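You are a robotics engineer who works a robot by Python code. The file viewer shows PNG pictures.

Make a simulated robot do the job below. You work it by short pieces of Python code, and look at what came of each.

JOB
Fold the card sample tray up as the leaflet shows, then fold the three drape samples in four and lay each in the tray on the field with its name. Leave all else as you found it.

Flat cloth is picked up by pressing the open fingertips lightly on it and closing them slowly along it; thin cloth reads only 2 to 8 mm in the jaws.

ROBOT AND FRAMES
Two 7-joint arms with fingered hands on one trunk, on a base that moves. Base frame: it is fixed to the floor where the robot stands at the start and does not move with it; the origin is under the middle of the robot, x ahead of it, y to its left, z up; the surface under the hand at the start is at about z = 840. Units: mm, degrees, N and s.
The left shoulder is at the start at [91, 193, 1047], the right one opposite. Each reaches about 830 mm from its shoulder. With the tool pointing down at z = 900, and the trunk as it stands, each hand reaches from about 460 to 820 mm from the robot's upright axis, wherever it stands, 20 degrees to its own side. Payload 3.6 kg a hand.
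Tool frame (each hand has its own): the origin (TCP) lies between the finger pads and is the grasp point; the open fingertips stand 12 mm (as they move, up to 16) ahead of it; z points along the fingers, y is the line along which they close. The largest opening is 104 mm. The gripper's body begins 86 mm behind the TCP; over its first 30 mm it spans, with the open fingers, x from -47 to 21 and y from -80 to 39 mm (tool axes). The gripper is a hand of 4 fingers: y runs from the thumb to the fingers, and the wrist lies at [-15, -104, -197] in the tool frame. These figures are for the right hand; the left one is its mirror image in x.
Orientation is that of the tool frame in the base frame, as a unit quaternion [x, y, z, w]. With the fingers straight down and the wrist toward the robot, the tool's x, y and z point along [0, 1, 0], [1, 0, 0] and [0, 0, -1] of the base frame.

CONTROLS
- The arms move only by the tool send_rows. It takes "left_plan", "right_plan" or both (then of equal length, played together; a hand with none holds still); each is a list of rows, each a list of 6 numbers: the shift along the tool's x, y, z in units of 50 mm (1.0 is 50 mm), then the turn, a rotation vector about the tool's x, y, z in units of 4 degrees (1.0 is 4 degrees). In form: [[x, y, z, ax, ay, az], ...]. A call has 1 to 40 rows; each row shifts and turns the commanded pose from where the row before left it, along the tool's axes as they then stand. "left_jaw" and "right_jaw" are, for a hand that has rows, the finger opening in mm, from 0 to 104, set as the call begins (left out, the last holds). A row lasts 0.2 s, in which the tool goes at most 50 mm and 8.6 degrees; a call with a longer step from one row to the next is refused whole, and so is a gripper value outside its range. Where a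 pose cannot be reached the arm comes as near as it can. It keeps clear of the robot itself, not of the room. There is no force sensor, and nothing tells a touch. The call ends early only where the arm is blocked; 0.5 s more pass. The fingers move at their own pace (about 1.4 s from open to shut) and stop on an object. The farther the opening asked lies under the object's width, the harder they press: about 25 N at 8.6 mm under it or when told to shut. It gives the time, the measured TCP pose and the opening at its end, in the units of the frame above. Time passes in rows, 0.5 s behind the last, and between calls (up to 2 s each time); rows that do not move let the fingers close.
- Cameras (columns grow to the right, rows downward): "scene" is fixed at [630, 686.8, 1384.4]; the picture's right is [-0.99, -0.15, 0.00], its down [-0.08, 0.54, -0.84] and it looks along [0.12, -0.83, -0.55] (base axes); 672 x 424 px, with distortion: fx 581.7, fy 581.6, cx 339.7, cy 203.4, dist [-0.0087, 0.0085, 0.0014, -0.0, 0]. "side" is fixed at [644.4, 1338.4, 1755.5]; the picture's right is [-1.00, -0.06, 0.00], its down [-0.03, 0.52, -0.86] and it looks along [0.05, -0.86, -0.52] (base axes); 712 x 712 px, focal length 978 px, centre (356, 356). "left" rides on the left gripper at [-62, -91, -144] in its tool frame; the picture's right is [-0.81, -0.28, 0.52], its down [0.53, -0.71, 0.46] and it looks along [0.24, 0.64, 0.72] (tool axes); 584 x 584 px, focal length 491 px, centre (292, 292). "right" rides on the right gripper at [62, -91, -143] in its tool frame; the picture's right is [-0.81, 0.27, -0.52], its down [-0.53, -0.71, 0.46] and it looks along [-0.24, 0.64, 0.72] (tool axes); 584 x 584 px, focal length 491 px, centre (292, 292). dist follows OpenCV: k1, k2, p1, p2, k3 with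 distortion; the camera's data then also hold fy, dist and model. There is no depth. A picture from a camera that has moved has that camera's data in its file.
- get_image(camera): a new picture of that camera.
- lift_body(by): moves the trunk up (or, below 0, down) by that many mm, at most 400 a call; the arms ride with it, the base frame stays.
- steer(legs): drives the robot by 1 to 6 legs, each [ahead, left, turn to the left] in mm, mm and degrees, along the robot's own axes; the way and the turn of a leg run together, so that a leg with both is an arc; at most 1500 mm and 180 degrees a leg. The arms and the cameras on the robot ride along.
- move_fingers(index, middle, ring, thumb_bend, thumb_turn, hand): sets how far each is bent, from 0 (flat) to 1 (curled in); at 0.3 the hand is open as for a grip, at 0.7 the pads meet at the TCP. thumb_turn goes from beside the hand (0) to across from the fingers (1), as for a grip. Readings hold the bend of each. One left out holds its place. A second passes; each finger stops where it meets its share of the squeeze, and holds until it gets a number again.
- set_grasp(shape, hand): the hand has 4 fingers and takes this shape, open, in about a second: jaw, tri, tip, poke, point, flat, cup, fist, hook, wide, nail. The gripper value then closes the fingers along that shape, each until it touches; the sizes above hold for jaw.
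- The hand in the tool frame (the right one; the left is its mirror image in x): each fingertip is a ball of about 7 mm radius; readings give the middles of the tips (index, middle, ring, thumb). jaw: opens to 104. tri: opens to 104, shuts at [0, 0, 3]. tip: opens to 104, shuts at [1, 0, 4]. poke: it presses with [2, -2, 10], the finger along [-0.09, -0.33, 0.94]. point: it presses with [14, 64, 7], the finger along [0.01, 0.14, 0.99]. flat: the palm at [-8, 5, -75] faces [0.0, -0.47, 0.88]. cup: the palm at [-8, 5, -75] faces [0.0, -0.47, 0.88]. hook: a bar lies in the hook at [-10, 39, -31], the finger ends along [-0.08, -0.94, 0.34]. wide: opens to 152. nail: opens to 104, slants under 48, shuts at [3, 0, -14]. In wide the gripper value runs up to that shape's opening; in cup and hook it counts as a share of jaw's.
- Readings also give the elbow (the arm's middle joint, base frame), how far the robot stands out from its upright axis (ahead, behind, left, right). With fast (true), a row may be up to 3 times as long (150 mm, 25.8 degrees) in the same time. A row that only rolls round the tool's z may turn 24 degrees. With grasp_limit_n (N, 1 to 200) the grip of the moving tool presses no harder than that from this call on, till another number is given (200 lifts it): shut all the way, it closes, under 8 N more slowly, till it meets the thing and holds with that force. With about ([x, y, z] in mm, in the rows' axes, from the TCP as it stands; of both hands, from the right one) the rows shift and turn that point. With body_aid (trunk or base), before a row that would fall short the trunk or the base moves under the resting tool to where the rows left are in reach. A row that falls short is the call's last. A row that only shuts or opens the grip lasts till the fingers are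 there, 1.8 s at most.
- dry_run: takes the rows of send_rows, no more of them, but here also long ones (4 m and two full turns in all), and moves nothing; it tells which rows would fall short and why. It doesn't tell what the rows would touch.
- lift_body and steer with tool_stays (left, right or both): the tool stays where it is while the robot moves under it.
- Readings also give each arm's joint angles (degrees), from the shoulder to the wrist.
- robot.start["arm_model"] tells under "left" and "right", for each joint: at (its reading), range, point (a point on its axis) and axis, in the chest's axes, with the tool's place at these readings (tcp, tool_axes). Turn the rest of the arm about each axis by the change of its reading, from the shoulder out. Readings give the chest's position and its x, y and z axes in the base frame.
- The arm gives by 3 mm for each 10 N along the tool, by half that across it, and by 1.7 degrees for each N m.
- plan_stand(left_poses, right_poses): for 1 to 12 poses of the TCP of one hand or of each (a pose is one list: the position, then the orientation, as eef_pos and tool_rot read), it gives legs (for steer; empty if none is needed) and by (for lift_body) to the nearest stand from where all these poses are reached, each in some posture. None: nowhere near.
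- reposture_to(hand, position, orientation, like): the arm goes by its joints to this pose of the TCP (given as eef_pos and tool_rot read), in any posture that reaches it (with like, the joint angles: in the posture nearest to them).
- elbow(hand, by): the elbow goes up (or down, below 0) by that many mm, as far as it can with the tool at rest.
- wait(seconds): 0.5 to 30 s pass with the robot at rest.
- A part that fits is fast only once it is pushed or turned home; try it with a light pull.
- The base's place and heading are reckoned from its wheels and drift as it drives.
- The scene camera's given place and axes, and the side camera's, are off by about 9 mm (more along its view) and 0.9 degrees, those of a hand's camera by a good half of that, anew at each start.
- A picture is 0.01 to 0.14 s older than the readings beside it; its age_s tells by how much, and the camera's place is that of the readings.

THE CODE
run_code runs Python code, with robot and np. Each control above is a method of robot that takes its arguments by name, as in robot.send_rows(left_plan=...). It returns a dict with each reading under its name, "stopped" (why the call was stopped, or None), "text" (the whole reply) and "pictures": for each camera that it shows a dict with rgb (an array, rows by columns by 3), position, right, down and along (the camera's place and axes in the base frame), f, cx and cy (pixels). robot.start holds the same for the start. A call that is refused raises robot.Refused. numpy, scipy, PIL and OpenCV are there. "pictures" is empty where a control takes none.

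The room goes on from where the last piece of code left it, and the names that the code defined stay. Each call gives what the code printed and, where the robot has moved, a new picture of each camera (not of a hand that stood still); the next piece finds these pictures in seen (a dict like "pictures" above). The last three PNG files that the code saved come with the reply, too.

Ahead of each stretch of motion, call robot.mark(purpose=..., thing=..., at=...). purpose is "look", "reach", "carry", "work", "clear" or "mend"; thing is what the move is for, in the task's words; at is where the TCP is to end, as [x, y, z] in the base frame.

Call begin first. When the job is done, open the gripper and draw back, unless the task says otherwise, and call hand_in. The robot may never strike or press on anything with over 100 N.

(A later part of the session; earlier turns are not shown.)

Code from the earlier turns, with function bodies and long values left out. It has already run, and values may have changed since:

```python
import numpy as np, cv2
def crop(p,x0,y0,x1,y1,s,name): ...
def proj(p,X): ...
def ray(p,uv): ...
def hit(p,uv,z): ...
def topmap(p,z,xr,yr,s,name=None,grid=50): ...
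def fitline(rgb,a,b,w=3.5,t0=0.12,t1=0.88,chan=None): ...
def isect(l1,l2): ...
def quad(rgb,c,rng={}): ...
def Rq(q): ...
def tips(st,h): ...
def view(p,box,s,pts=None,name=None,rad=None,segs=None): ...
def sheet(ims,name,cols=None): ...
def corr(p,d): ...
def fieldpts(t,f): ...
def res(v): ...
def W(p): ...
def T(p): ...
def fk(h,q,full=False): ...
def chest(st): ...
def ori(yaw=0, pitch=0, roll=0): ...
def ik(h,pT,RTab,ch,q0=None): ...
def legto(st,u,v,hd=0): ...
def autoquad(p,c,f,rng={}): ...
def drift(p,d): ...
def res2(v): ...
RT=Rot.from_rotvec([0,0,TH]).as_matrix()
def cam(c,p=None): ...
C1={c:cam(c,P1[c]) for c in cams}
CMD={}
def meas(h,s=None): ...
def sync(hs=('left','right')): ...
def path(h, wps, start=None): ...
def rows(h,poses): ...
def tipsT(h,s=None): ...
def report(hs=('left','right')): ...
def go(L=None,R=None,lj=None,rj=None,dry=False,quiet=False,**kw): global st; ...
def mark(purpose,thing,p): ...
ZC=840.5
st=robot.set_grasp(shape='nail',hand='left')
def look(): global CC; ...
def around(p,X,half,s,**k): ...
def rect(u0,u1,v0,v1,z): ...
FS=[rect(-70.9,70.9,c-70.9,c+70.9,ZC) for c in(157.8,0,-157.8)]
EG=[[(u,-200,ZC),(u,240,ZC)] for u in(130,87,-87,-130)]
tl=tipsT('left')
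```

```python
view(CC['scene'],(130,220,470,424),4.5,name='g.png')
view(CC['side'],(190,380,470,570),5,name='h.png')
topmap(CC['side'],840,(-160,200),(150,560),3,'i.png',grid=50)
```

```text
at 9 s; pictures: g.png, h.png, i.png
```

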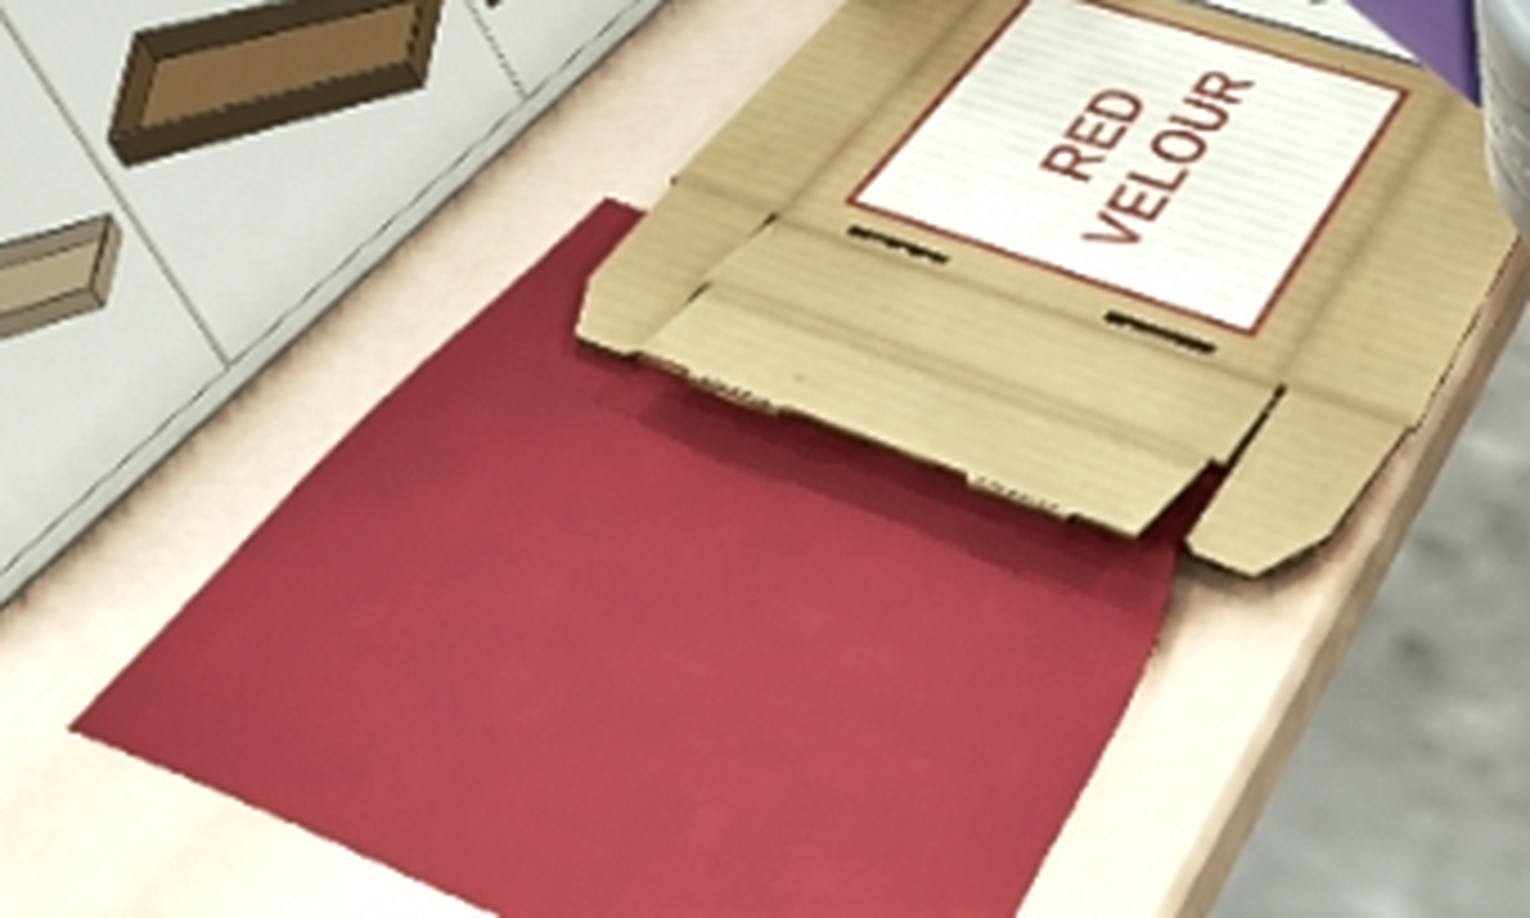

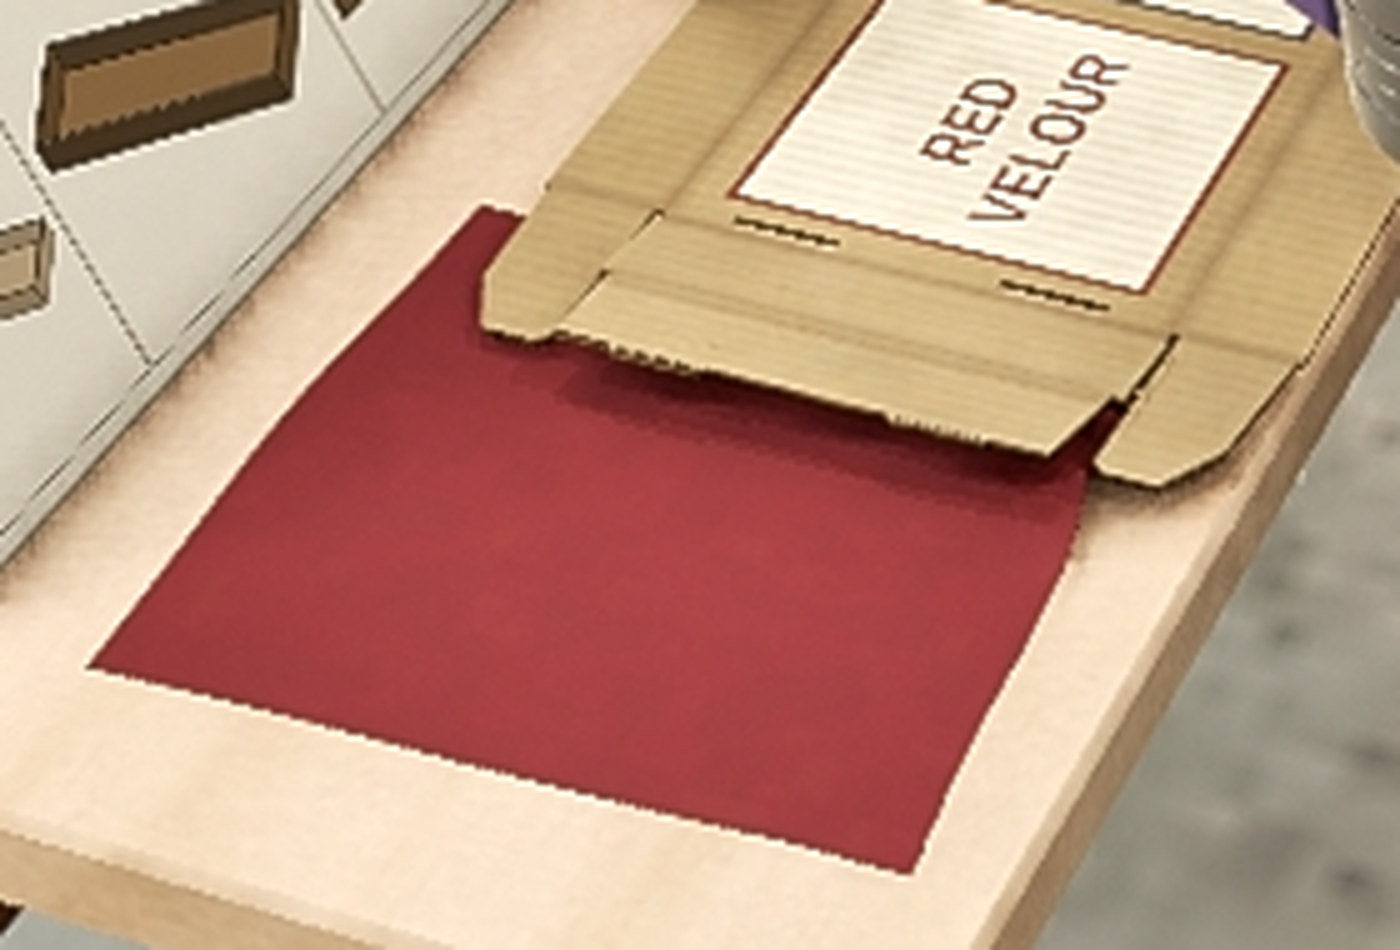

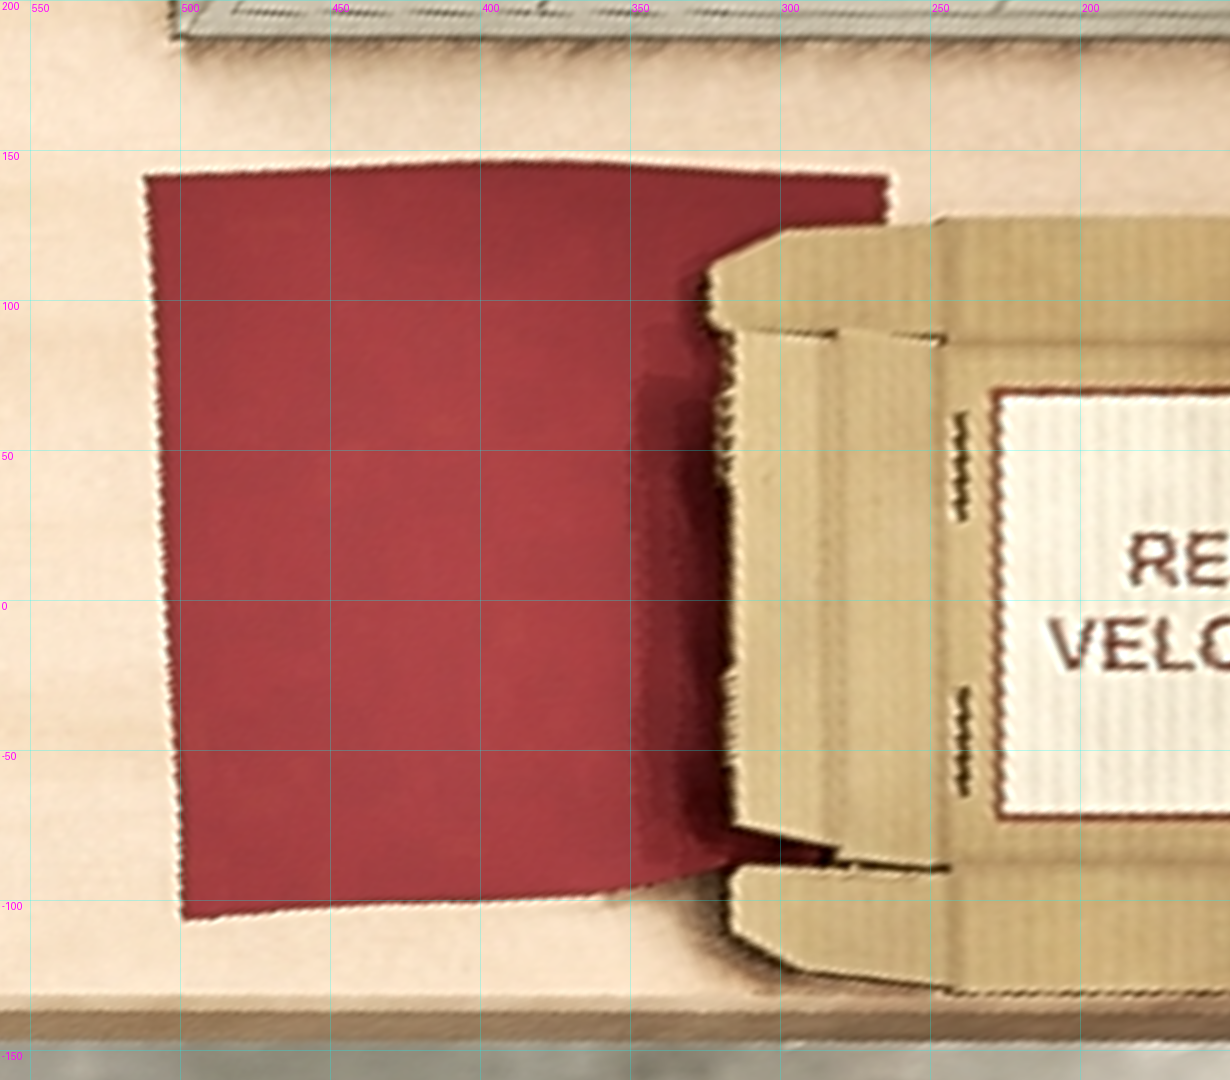

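```python
def arcF(th,ex): 
    t=np.radians(th); return np.array([105-42.5*(1-np.cos(t))-ex*np.cos(t),72.8,837.5+(42.5-ex)*np.sin(t)])
mark('work','card sample tray, far long wall',arcF(25,2))
go([(arcF(t,e),CMD['left'][1]) for t,e in[(2,1),(6,1.5),(12,2),(18,2),(25,2)]])
look(); tl=tipsT('left')
sheet([around(CC['scene'],tl[[0,3]].mean(0),63,6,pts=tl[[0,3]],rad=7),around(CC['left'],tl[0],126,3,pts=tl[[0,3]],rad=7)],'e.png',2)
```

```text
t 10.2 stopped None
left pos [ 97.6  71.9 856.3] err [-1.6 -0.9  1.7] rot err [ 0.  -0.2 -0. ] open 40.8 q [117.5, 19.2, -70.7, 67.5, 57.1, -83.1, 45.3]
   tips [[126.7, 70.9, 865.0], [103.2, 81.0, 902.6], [100.9, 96.8, 912.9], [73.3, 71.2, 875.5]] tool [[-1.1, 27.1, -13.6], [9.0, -2.6, -46.6], [24.8, -6.6, -56.3], [-0.7, -27.3, -14.7]]
>> left joints allow a turn about the tool's z of: [70.0, -60.0]
at 11 s; pictures: scene, left, side, e.png
```

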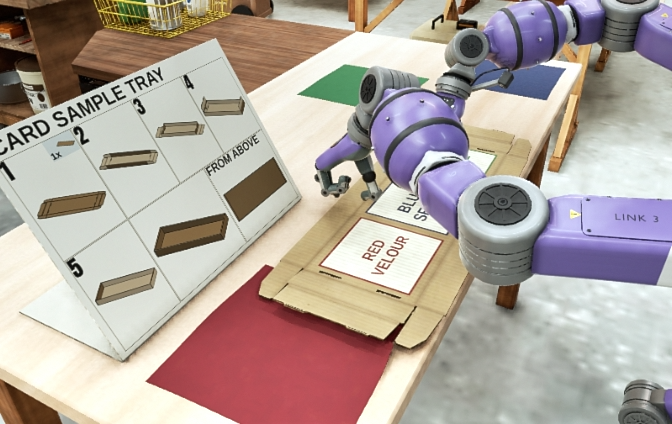

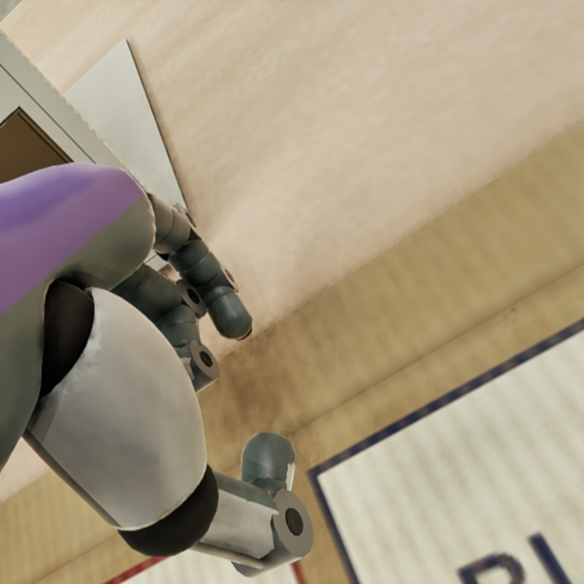

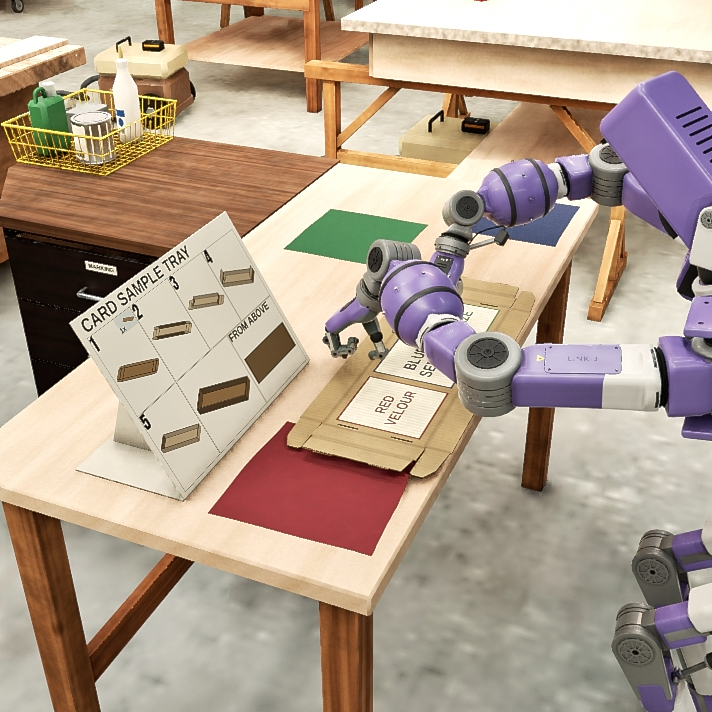

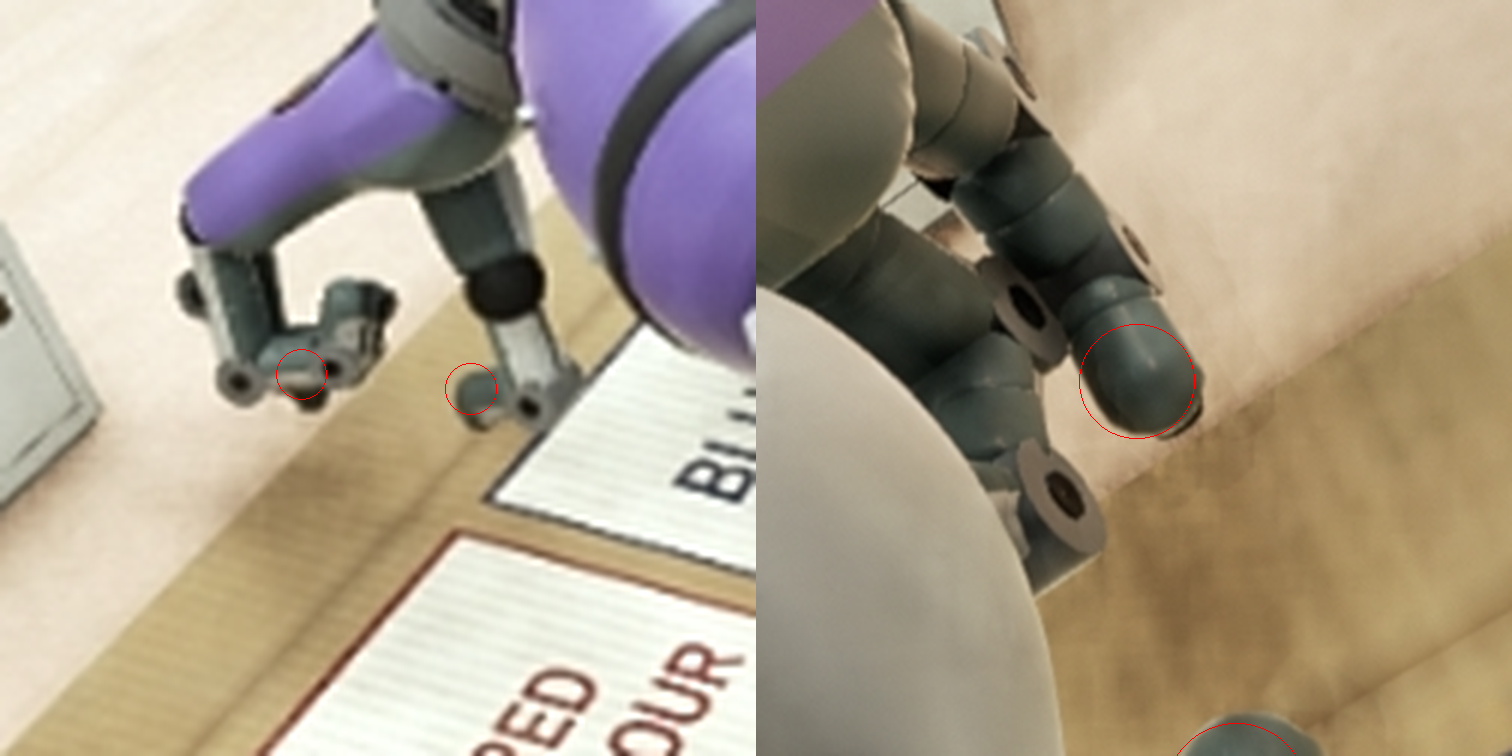

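```python
A=topmap(C1['scene'],ZC,(40,160),(-360,360),2,grid=20);B=topmap(CC['scene'],ZC,(40,160),(-360,360),2,grid=20)
A2=topmap(C1['side'],ZC,(40,160),(-360,360),2,grid=20);B2=topmap(CC['side'],ZC,(40,160),(-360,360),2,grid=20)
sheet([A,B,A2,B2],'g.png',1)
topmap(CC['left'],ZC,(50,150),(-80,100),6,'h.png',grid=10)
sheet([view(C1['right'],(195,510,275,584),9),view(C1['scene'],(392,72,432,109),18),view(C1['right'],(290,220,370,294),9),view(CC['left'],(190,280,270,354),9)],'i.png',2)
```

```text
at 11 s; pictures: g.png, h.png, i.png
```

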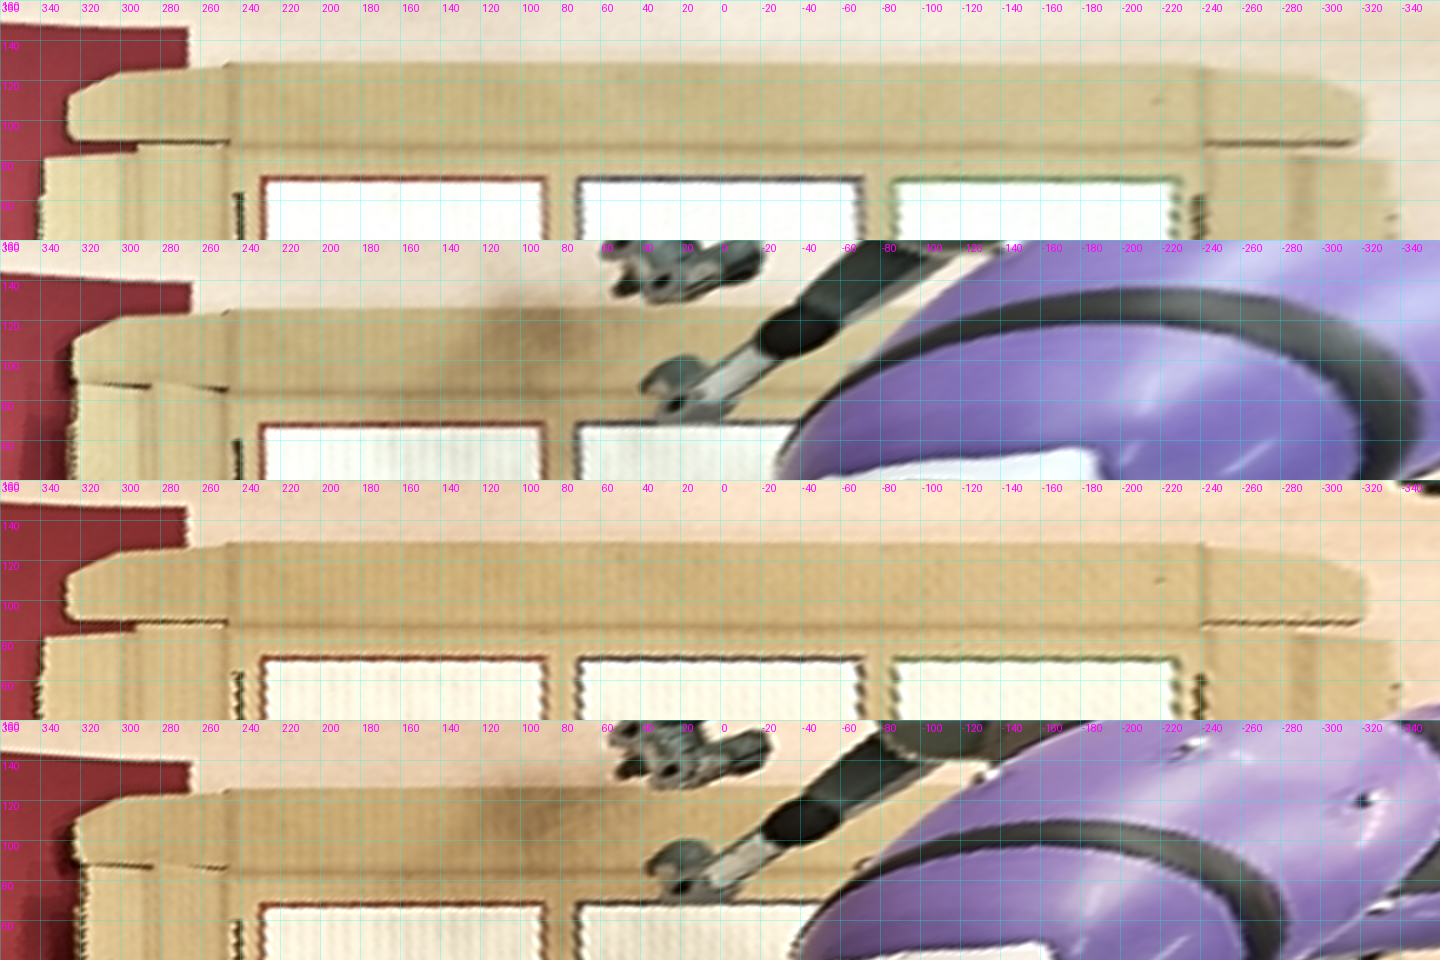

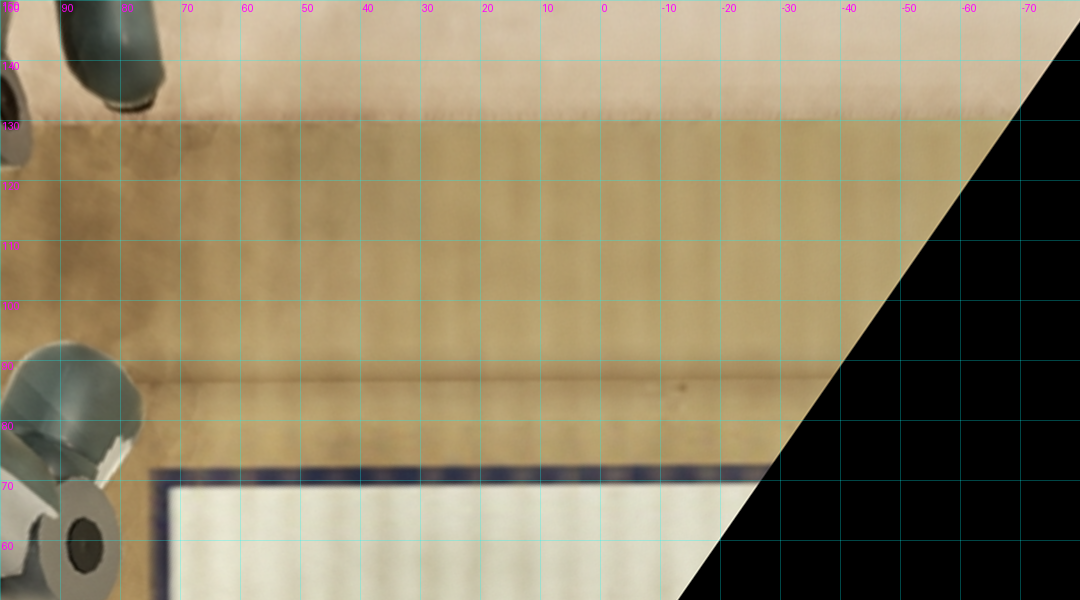

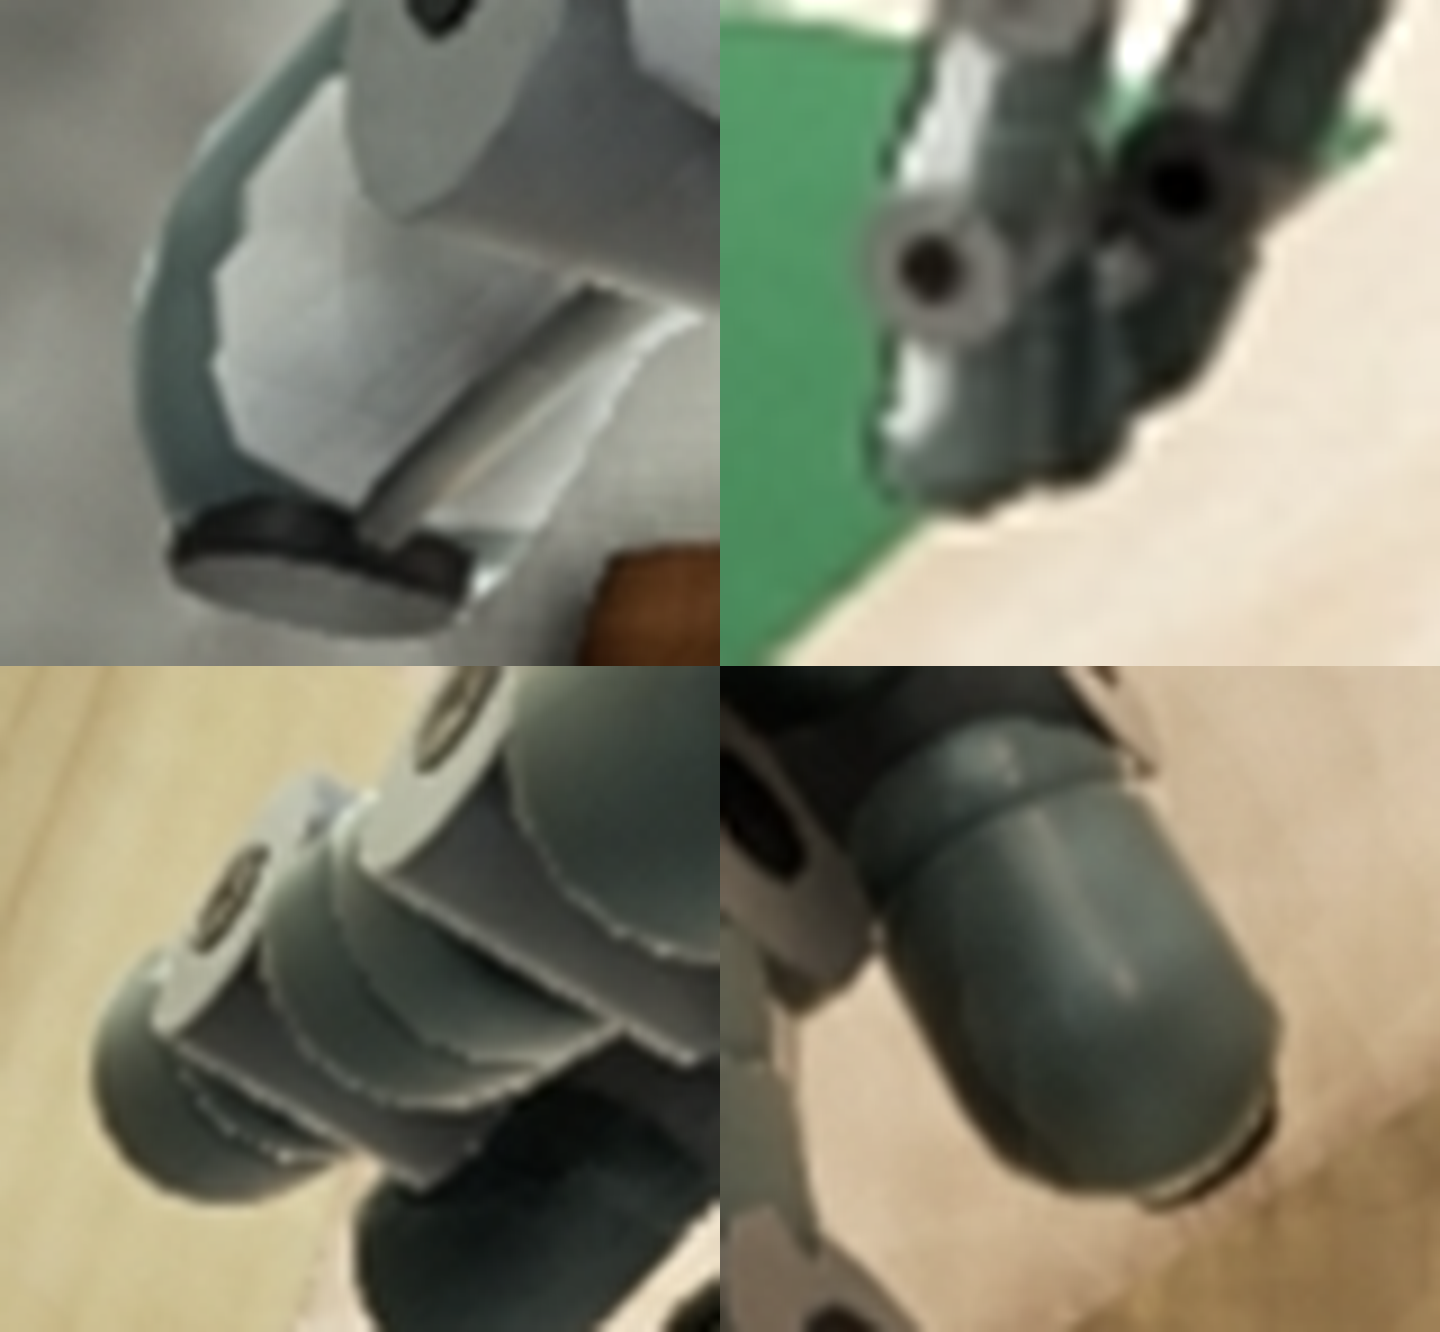

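```python
def chestT():
    cp,cR=chest(st); return T(cp),RT.T@cR
for v in(30,80,150):
  for yaw,pitch in[(0,-17),(-20,-17),(-20,-22),(0,-22)]:
    R_=ori(yaw,pitch); p=np.array([-172,v,831])-R_@np.array([0,-31,-14.7])
    q,e,m=ik('left',p,R_,chestT(),np.array(st['left_joint angles'])); print(v,yaw,pitch,p.round(),q.round(),round(e,1),round(m))
for u in(-27,):
  for yaw in (85,60):
    q,e,m=ik('right',(u,-95,850),ori(yaw,0),chestT(),np.array(st['right_joint angles'])); print(q.round(),e,m)
r=go(None,[((-27,-95,850),None,6)],dry=True)
```

```text
30 0 -17 [-138.   30.  826.] [ 124.   27. -105.  141.   28. -105.  113.] 0.0 3
30 -20 -17 [-140.   18.  826.] [103.  40. -85. 144.  19. -89.  79.] 0.0 0
30 -20 -22 [-140.   18.  829.] [ 68.  30. -54. 144.   5. -93.  49.] 6.7 0
30 0 -22 [-138.   30.  829.] [ 120.   27. -105.  143.   20. -110.  111.] 0.0 1
80 0 -17 [-138.   80.  826.] [  80.   34.  -62.  144.    8. -112.   69.] 10.4 0
80 -20 -17 [-140.   68.  826.] [ 66.  37. -43. 144.  21. -91.  45.] 13.8 0
80 -20 -22 [-140.   68.  829.] [ 53.  26. -30. 144.  14. -90.  29.] 22.3 0
80 0 -22 [-138.   80.  829.] [  81.   33.  -67.  144.    0. -112.   70.] 16.8 0
150 0 -17 [-138.  150.  826.] [  68.   43.  -40.  144.   18. -102.   57.] 28.4 0
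150 -20 -17 [-140.  138.  826.] [ 60.  58. -32. 144.  36. -71.  44.] 19.1 0
150 -20 -22 [-140.  138.  829.] [ 49.  57. -23. 144.  33. -65.  39.] 25.7 0
150 0 -22 [-138.  150.  829.] [  62.   39.  -37.  144.    9. -102.   52.] 37.4 0
[-44. 138.  74.  88. 127. -55. -52.] 0.005033945498324195 8.919671191348783
[-37. 134.  66. 101. 108. -41. -13.] 0.003337627867923933 12.721261170594886
right rows 6 max step [4.5 0. ]
every row is in reach
right fingertips at the last pose, as now bent (base frame): [[584.0, -185.0, 847.0], [600.0, -190.0, 847.0], [615.0, -198.0, 850.0], [540.0, -294.0, 848.0]]
at 11 s; pictures: scene, side
```

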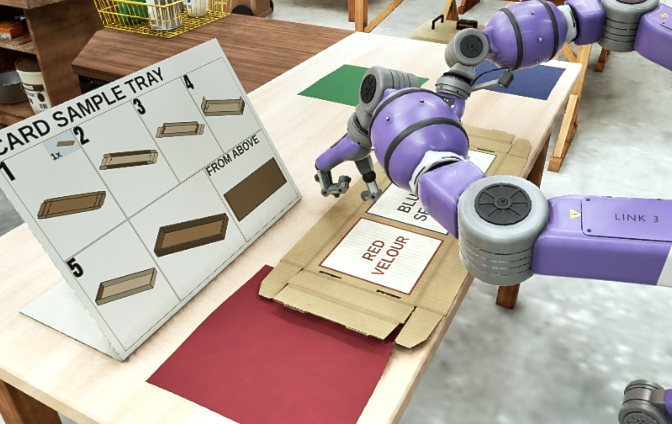

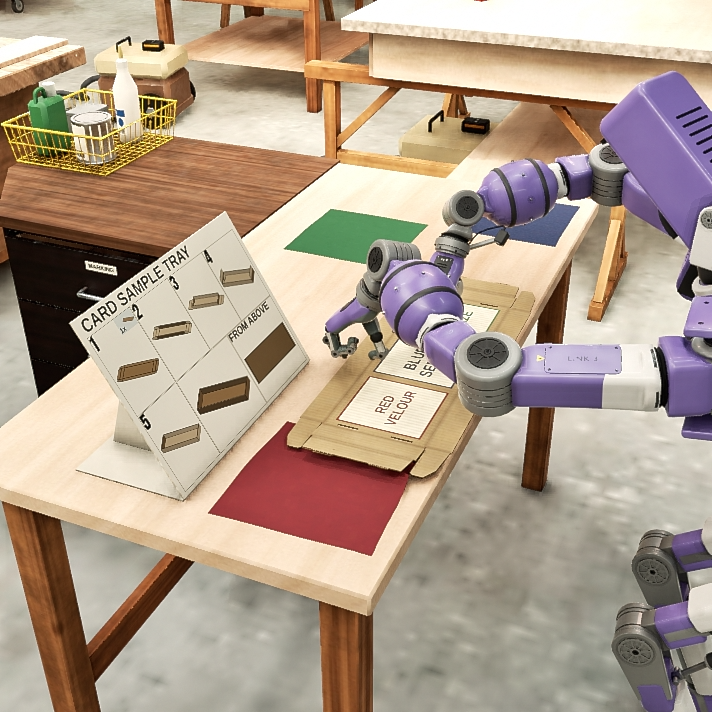

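```python
TB=np.array([0,-30,-14.7])
def at(pt,off,R_): return np.array(pt,float)-R_@np.array(off,float)
for v,yaw,pitch in[(25,-15,-18),(25,-30,-18),(10,-10,-18),(40,-40,-18)]:
    R_=ori(yaw,pitch)
    Lw=[(at((-60,55,895),TB,ori(yaw/2,pitch/2)),ori(yaw/2,pitch/2),5),(at((-168,v,868),TB,R_),R_,5),(at((-172,v,830),TB,R_),R_,3),(at((-155,v,830),TB,R_),R_,3)]
    print(v,yaw,pitch); q,e,m=ik('left',Lw[2][0],R_,chestT(),np.array(st['left_joint angles'])); print(q.round(),e,m)
    r=go(Lw,dry=True)
```

```text
25 -15 -18
[106.  36. -89. 143.  17. -95.  86.] 0.007673306861117862 0.5161671490583615
left rows 16 max step [29.4  4.1]
left hand would fall short: row 10 (row 10: joint 4 at its end (1 is at the shoulder); short by 3.0 mm and 1.0 degrees; another posture of the arm reaches the last pose; with body_aid the robot looks for a place from which the rows are in reach)
left fingertips at the last pose, as now bent (base frame): [[528.0, -116.0, 846.0], [502.0, -86.0, 868.0], [505.0, -69.0, 876.0], [485.0, -86.0, 830.0]]
25 -30 -18
[ 95.  43. -77. 143.  20. -79.  66.] 0.006946151450918528 0.6670664062202434
left rows 16 max step [30.4  4.9]
every row is in reach
left fingertips at the last pose, as now bent (base frame): [[518.0, -126.0, 846.0], [501.0, -90.0, 868.0], [509.0, -75.0, 876.0], [484.0, -86.0, 830.0]]
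10 -10 -18
[ 114.   30.  -97.  141.   20. -100.   97.] 0.007519511006808995 2.852809868557898
left rows 16 max step [30.5  4. ]
every row is in reach
left fingertips at the last pose, as now bent (base frame): [[526.0, -126.0, 846.0], [497.0, -98.0, 868.0], [499.0, -81.0, 875.0], [480.0, -100.0, 830.0]]
40 -40 -18
[ 87.  49. -66. 143.  29. -67.  50.] 0.006891344406137796 1.3423678206604563
left rows 16 max step [30.1  5.6]
every row is in reach
left fingertips at the last pose, as now bent (base frame): [[515.0, -118.0, 846.0], [504.0, -79.0, 868.0], [515.0, -65.0, 875.0], [489.0, -72.0, 830.0]]
at 11 s; pictures: scene, side
```

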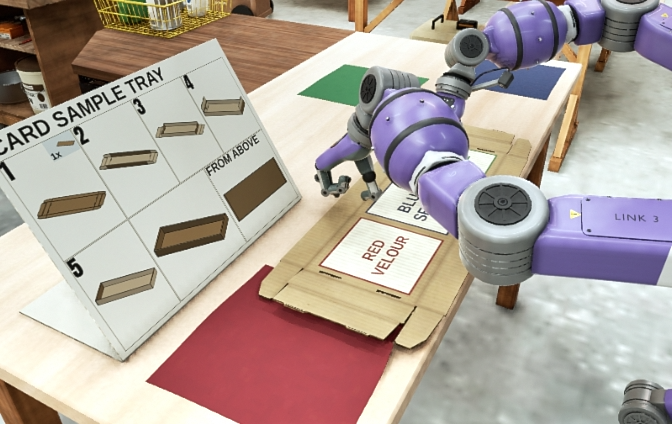

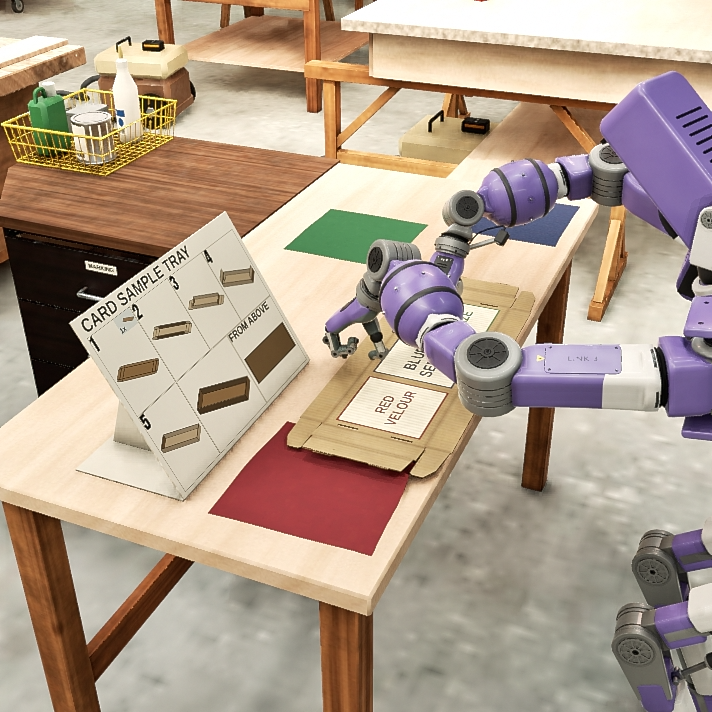

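```python
TB=np.array([-0.5,-30.5,-14.7])
v,yaw,pitch=10,-15,-21; R_=ori(yaw,pitch)
Lw=[(at((-50,55,898),TB,ori(yaw/2,-8)),ori(yaw/2,-8),6),(at((-163,v,862),TB,R_),R_,6)]
Rw=[((-25,-130,849.5),None,9)]
go(Lw+[(at((-171,v,831),TB,R_),R_,3)],Rw,dry=True)
mark('carry','card sample tray, near wall over the table edge',(-25,-130,850))
go(Lw,Rw,lj=46)
look(); topmap(CC['side'],841,(-200,200),(-400,560),1.6,'g.png')
```

```text
left rows 15 max step [26.1  3.3]
right rows 15 max step [4.8 0. ]
every row is in reach
left fingertips at the last pose, as now bent (base frame): [[508.0, -124.0, 850.0], [481.0, -93.0, 870.0], [484.0, -76.0, 877.0], [465.0, -94.0, 831.0]]
right fingertips at the last pose, as now bent (base frame): [[574.0, -218.0, 846.0], [591.0, -224.0, 846.0], [606.0, -232.0, 849.0], [531.0, -328.0, 847.0]]
t 13.7 stopped None
left pos [-132.5    1.5  858.8] err [-2.2 -0.2 -0.4] rot err [ 0.4 -0.2 -0.3] open 45.8 q [106.0, 32.1, -83.4, 143.2, 17.7, -99.4, 82.6]
   tips [[-110.7, -5.6, 882.2], [-148.7, 15.0, 901.4], [-151.5, 32.1, 909.1], [-166.4, 9.9, 862.2]] tool [[-0.9, 29.8, -13.6], [9.0, -2.6, -46.6], [24.8, -6.6, -56.3], [-0.8, -31.4, -15.8]]
right pos [ -23.3 -128.9  855.2] err [1.7 1.1 5.7] rot err [ 0.7 -0.4  0. ] open 103.7 q [-38.9, 135.5, 66.5, 86.6, 134.9, -55.0, -60.5]
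   tips [[-24.1, -70.5, 852.4], [-7.0, -71.9, 852.5], [10.6, -72.5, 856.4], [-28.3, -188.5, 852.3]] tool [[5.9, 58.1, 3.5], [-11.2, 58.2, 3.5], [-28.8, 59.2, -0.3], [-0.2, -59.8, 2.1]]
>> left joints allow a turn about the tool's z of: [270.0, -20.0]
>> right joints allow a turn about the tool's z of: [40.0, -30.0]
at 14 s; pictures: scene, right, left, side, g.png
```

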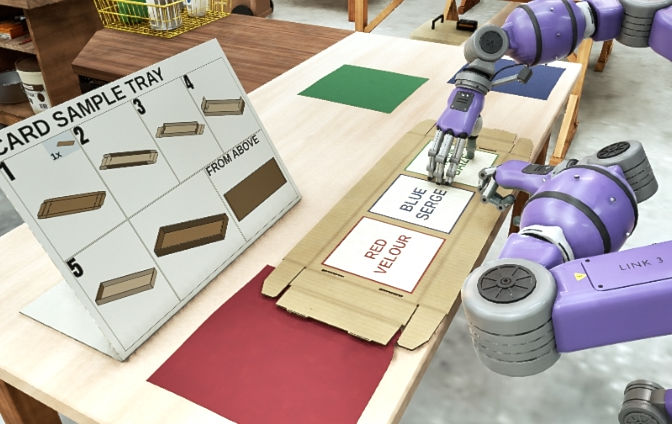

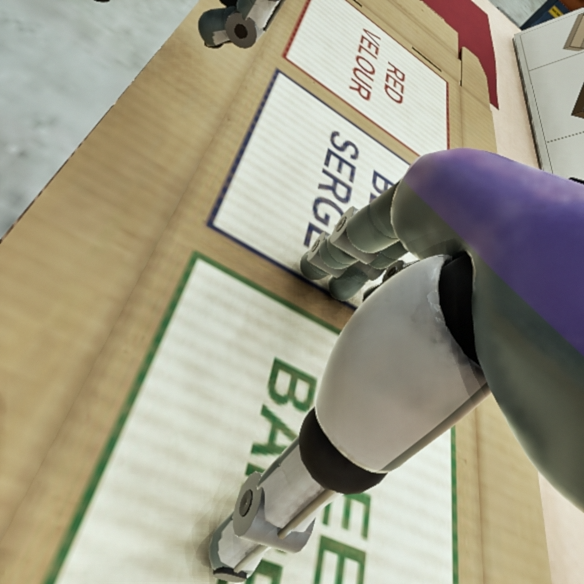

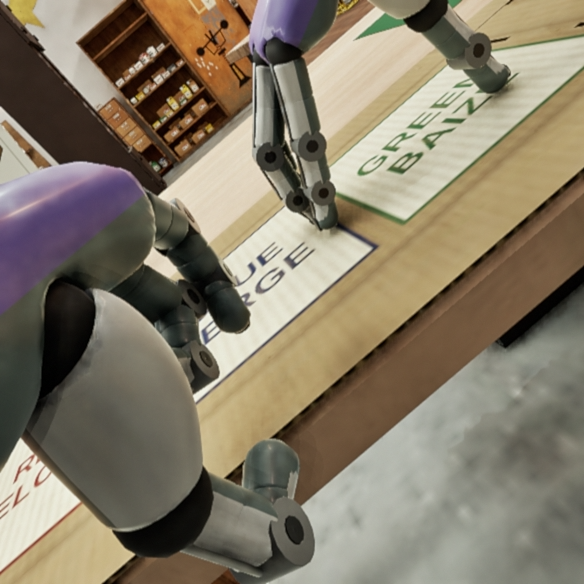

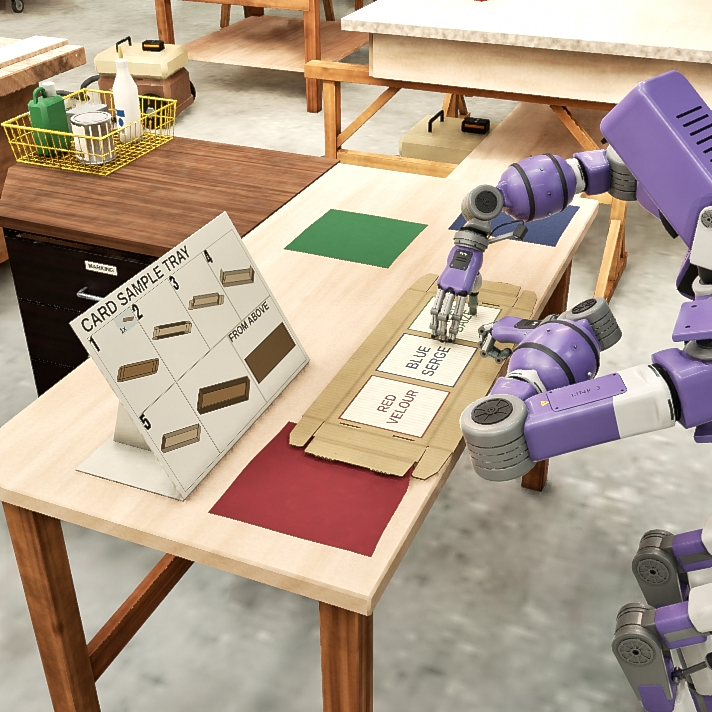

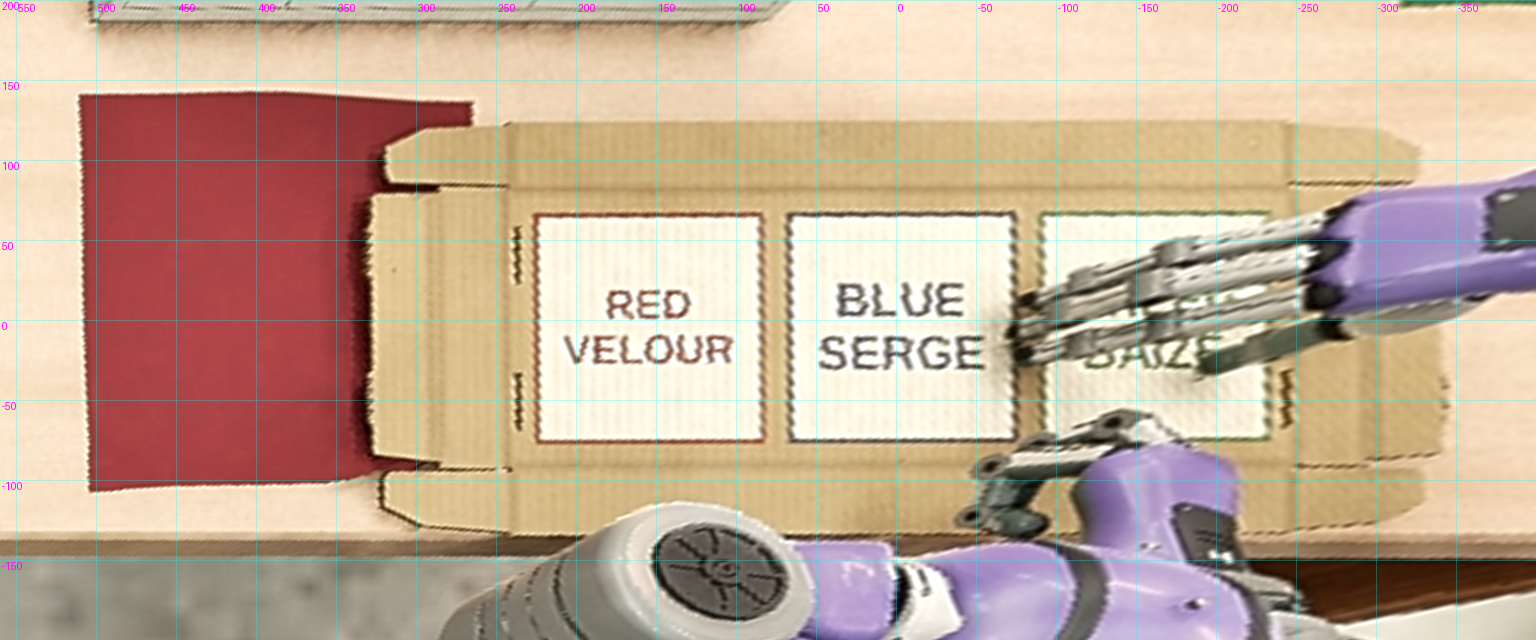

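```python
mark('mend','card sample tray, hold with the pads',(0,-148,850))
go(None,[((-15,-136,864),None,2),((0,-148,864),None,2)],quiet=True)
st=robot.set_grasp(shape='wide',hand='right'); report(['right'])
look(); tr=tipsT('right')
sheet([around(CC['left'],tr.mean(0),190,3,pts=tr,rad=7)],'g.png')
```

```text
t 15.8 stopped None
right pos [ 5.000e-01 -1.484e+02  8.653e+02] err [ 0.5 -0.4  1.3] rot err [0. 0. 0.] open 150.6 q [-39.4, 137.8, 67.7, 77.8, 136.9, -61.0, -64.4]
   tips [[1.6, -67.3, 879.2], [18.1, -68.5, 877.5], [35.2, -72.2, 878.0], [-6.4, -230.8, 879.6]] tool [[6.0, 80.8, -13.9], [-10.6, 81.1, -12.2], [-27.9, 78.9, -12.7], [-0.3, -82.7, -14.3]]
at 16 s; pictures: scene, right, side, g.png
```

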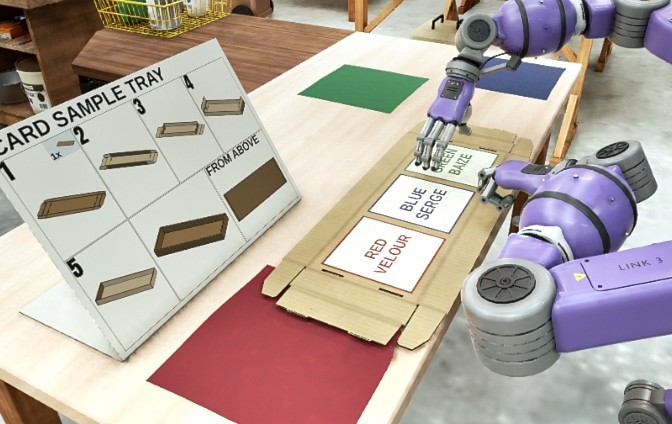

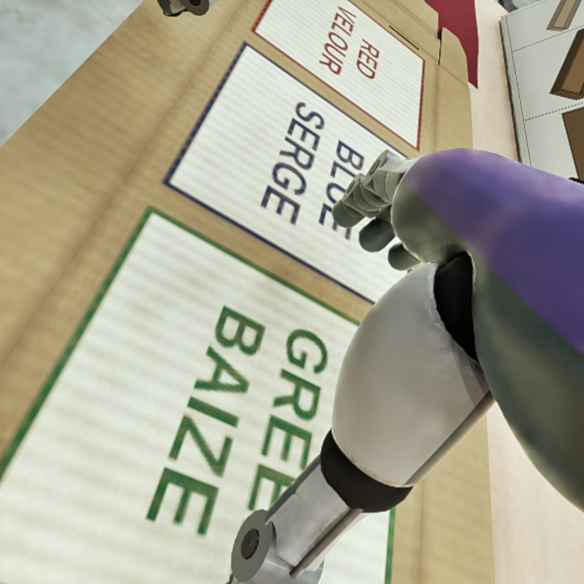

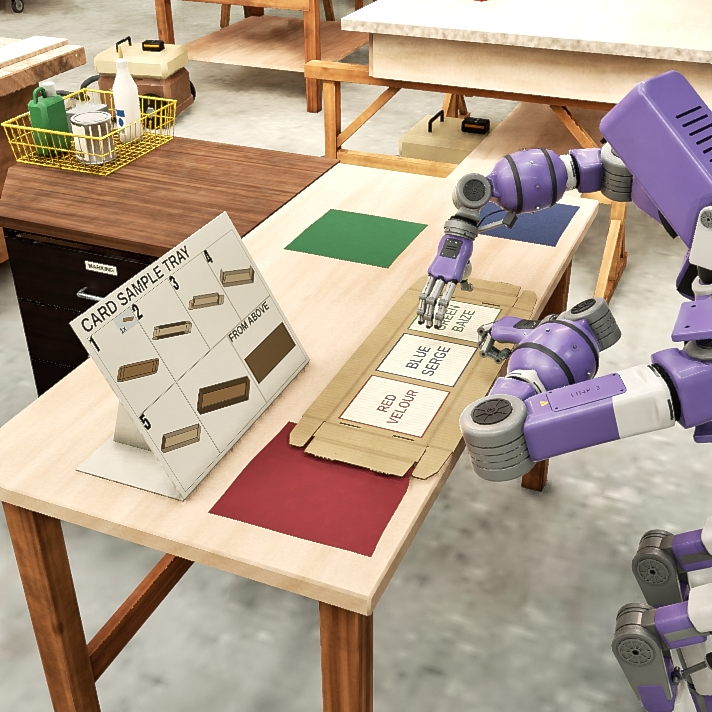

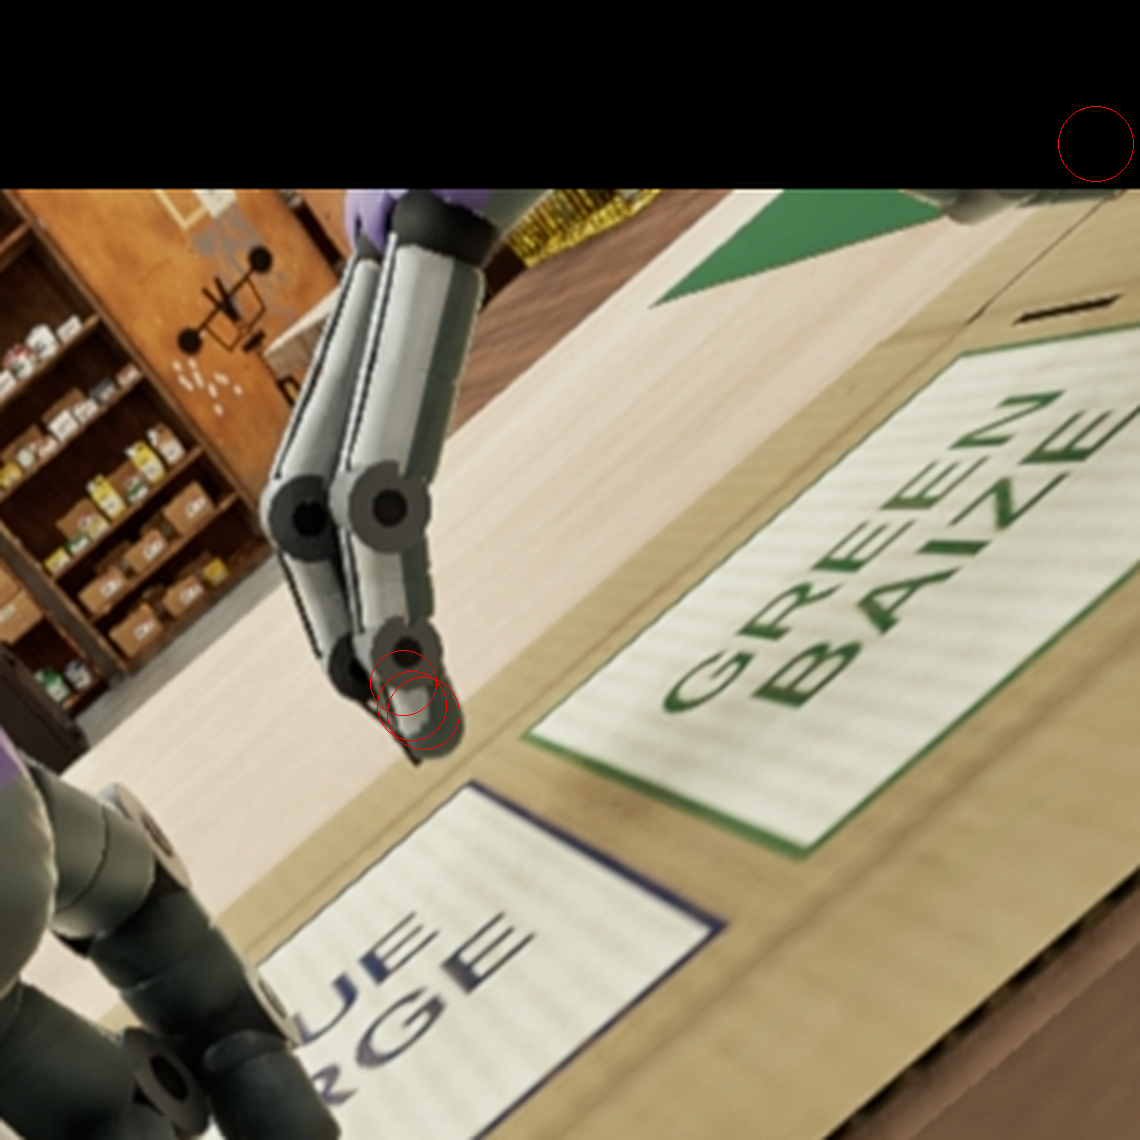

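```python
mark('carry','card sample tray, near wall over the table edge',(-24,-173,834))
go(None,[((0,-148,842),None,2),((0,-148,833.5),None,3),((-24,-173,833.5),None,7)])
look(); topmap(CC['side'],841,(-200,200),(-400,560),1.6,'g.png')
```

```text
t 18.7 stopped None
right pos [ -23.1 -172.2  835.3] err [0.9 0.8 1.8] rot err [ 0.5 -0.3  0. ] open 151.7 q [-41.0, 131.5, 66.3, 84.4, 135.1, -57.7, -66.3]
   tips [[-22.7, -89.0, 849.9], [-5.2, -89.2, 850.5], [12.6, -91.0, 852.9], [-30.7, -255.4, 849.7]] tool [[6.7, 83.0, -13.9], [-10.7, 84.4, -14.4], [-28.6, 84.1, -16.7], [0.2, -83.4, -15.2]]
>> right joints allow a turn about the tool's z of: [40.0, -40.0]
at 19 s; pictures: scene, right, side, g.png
```

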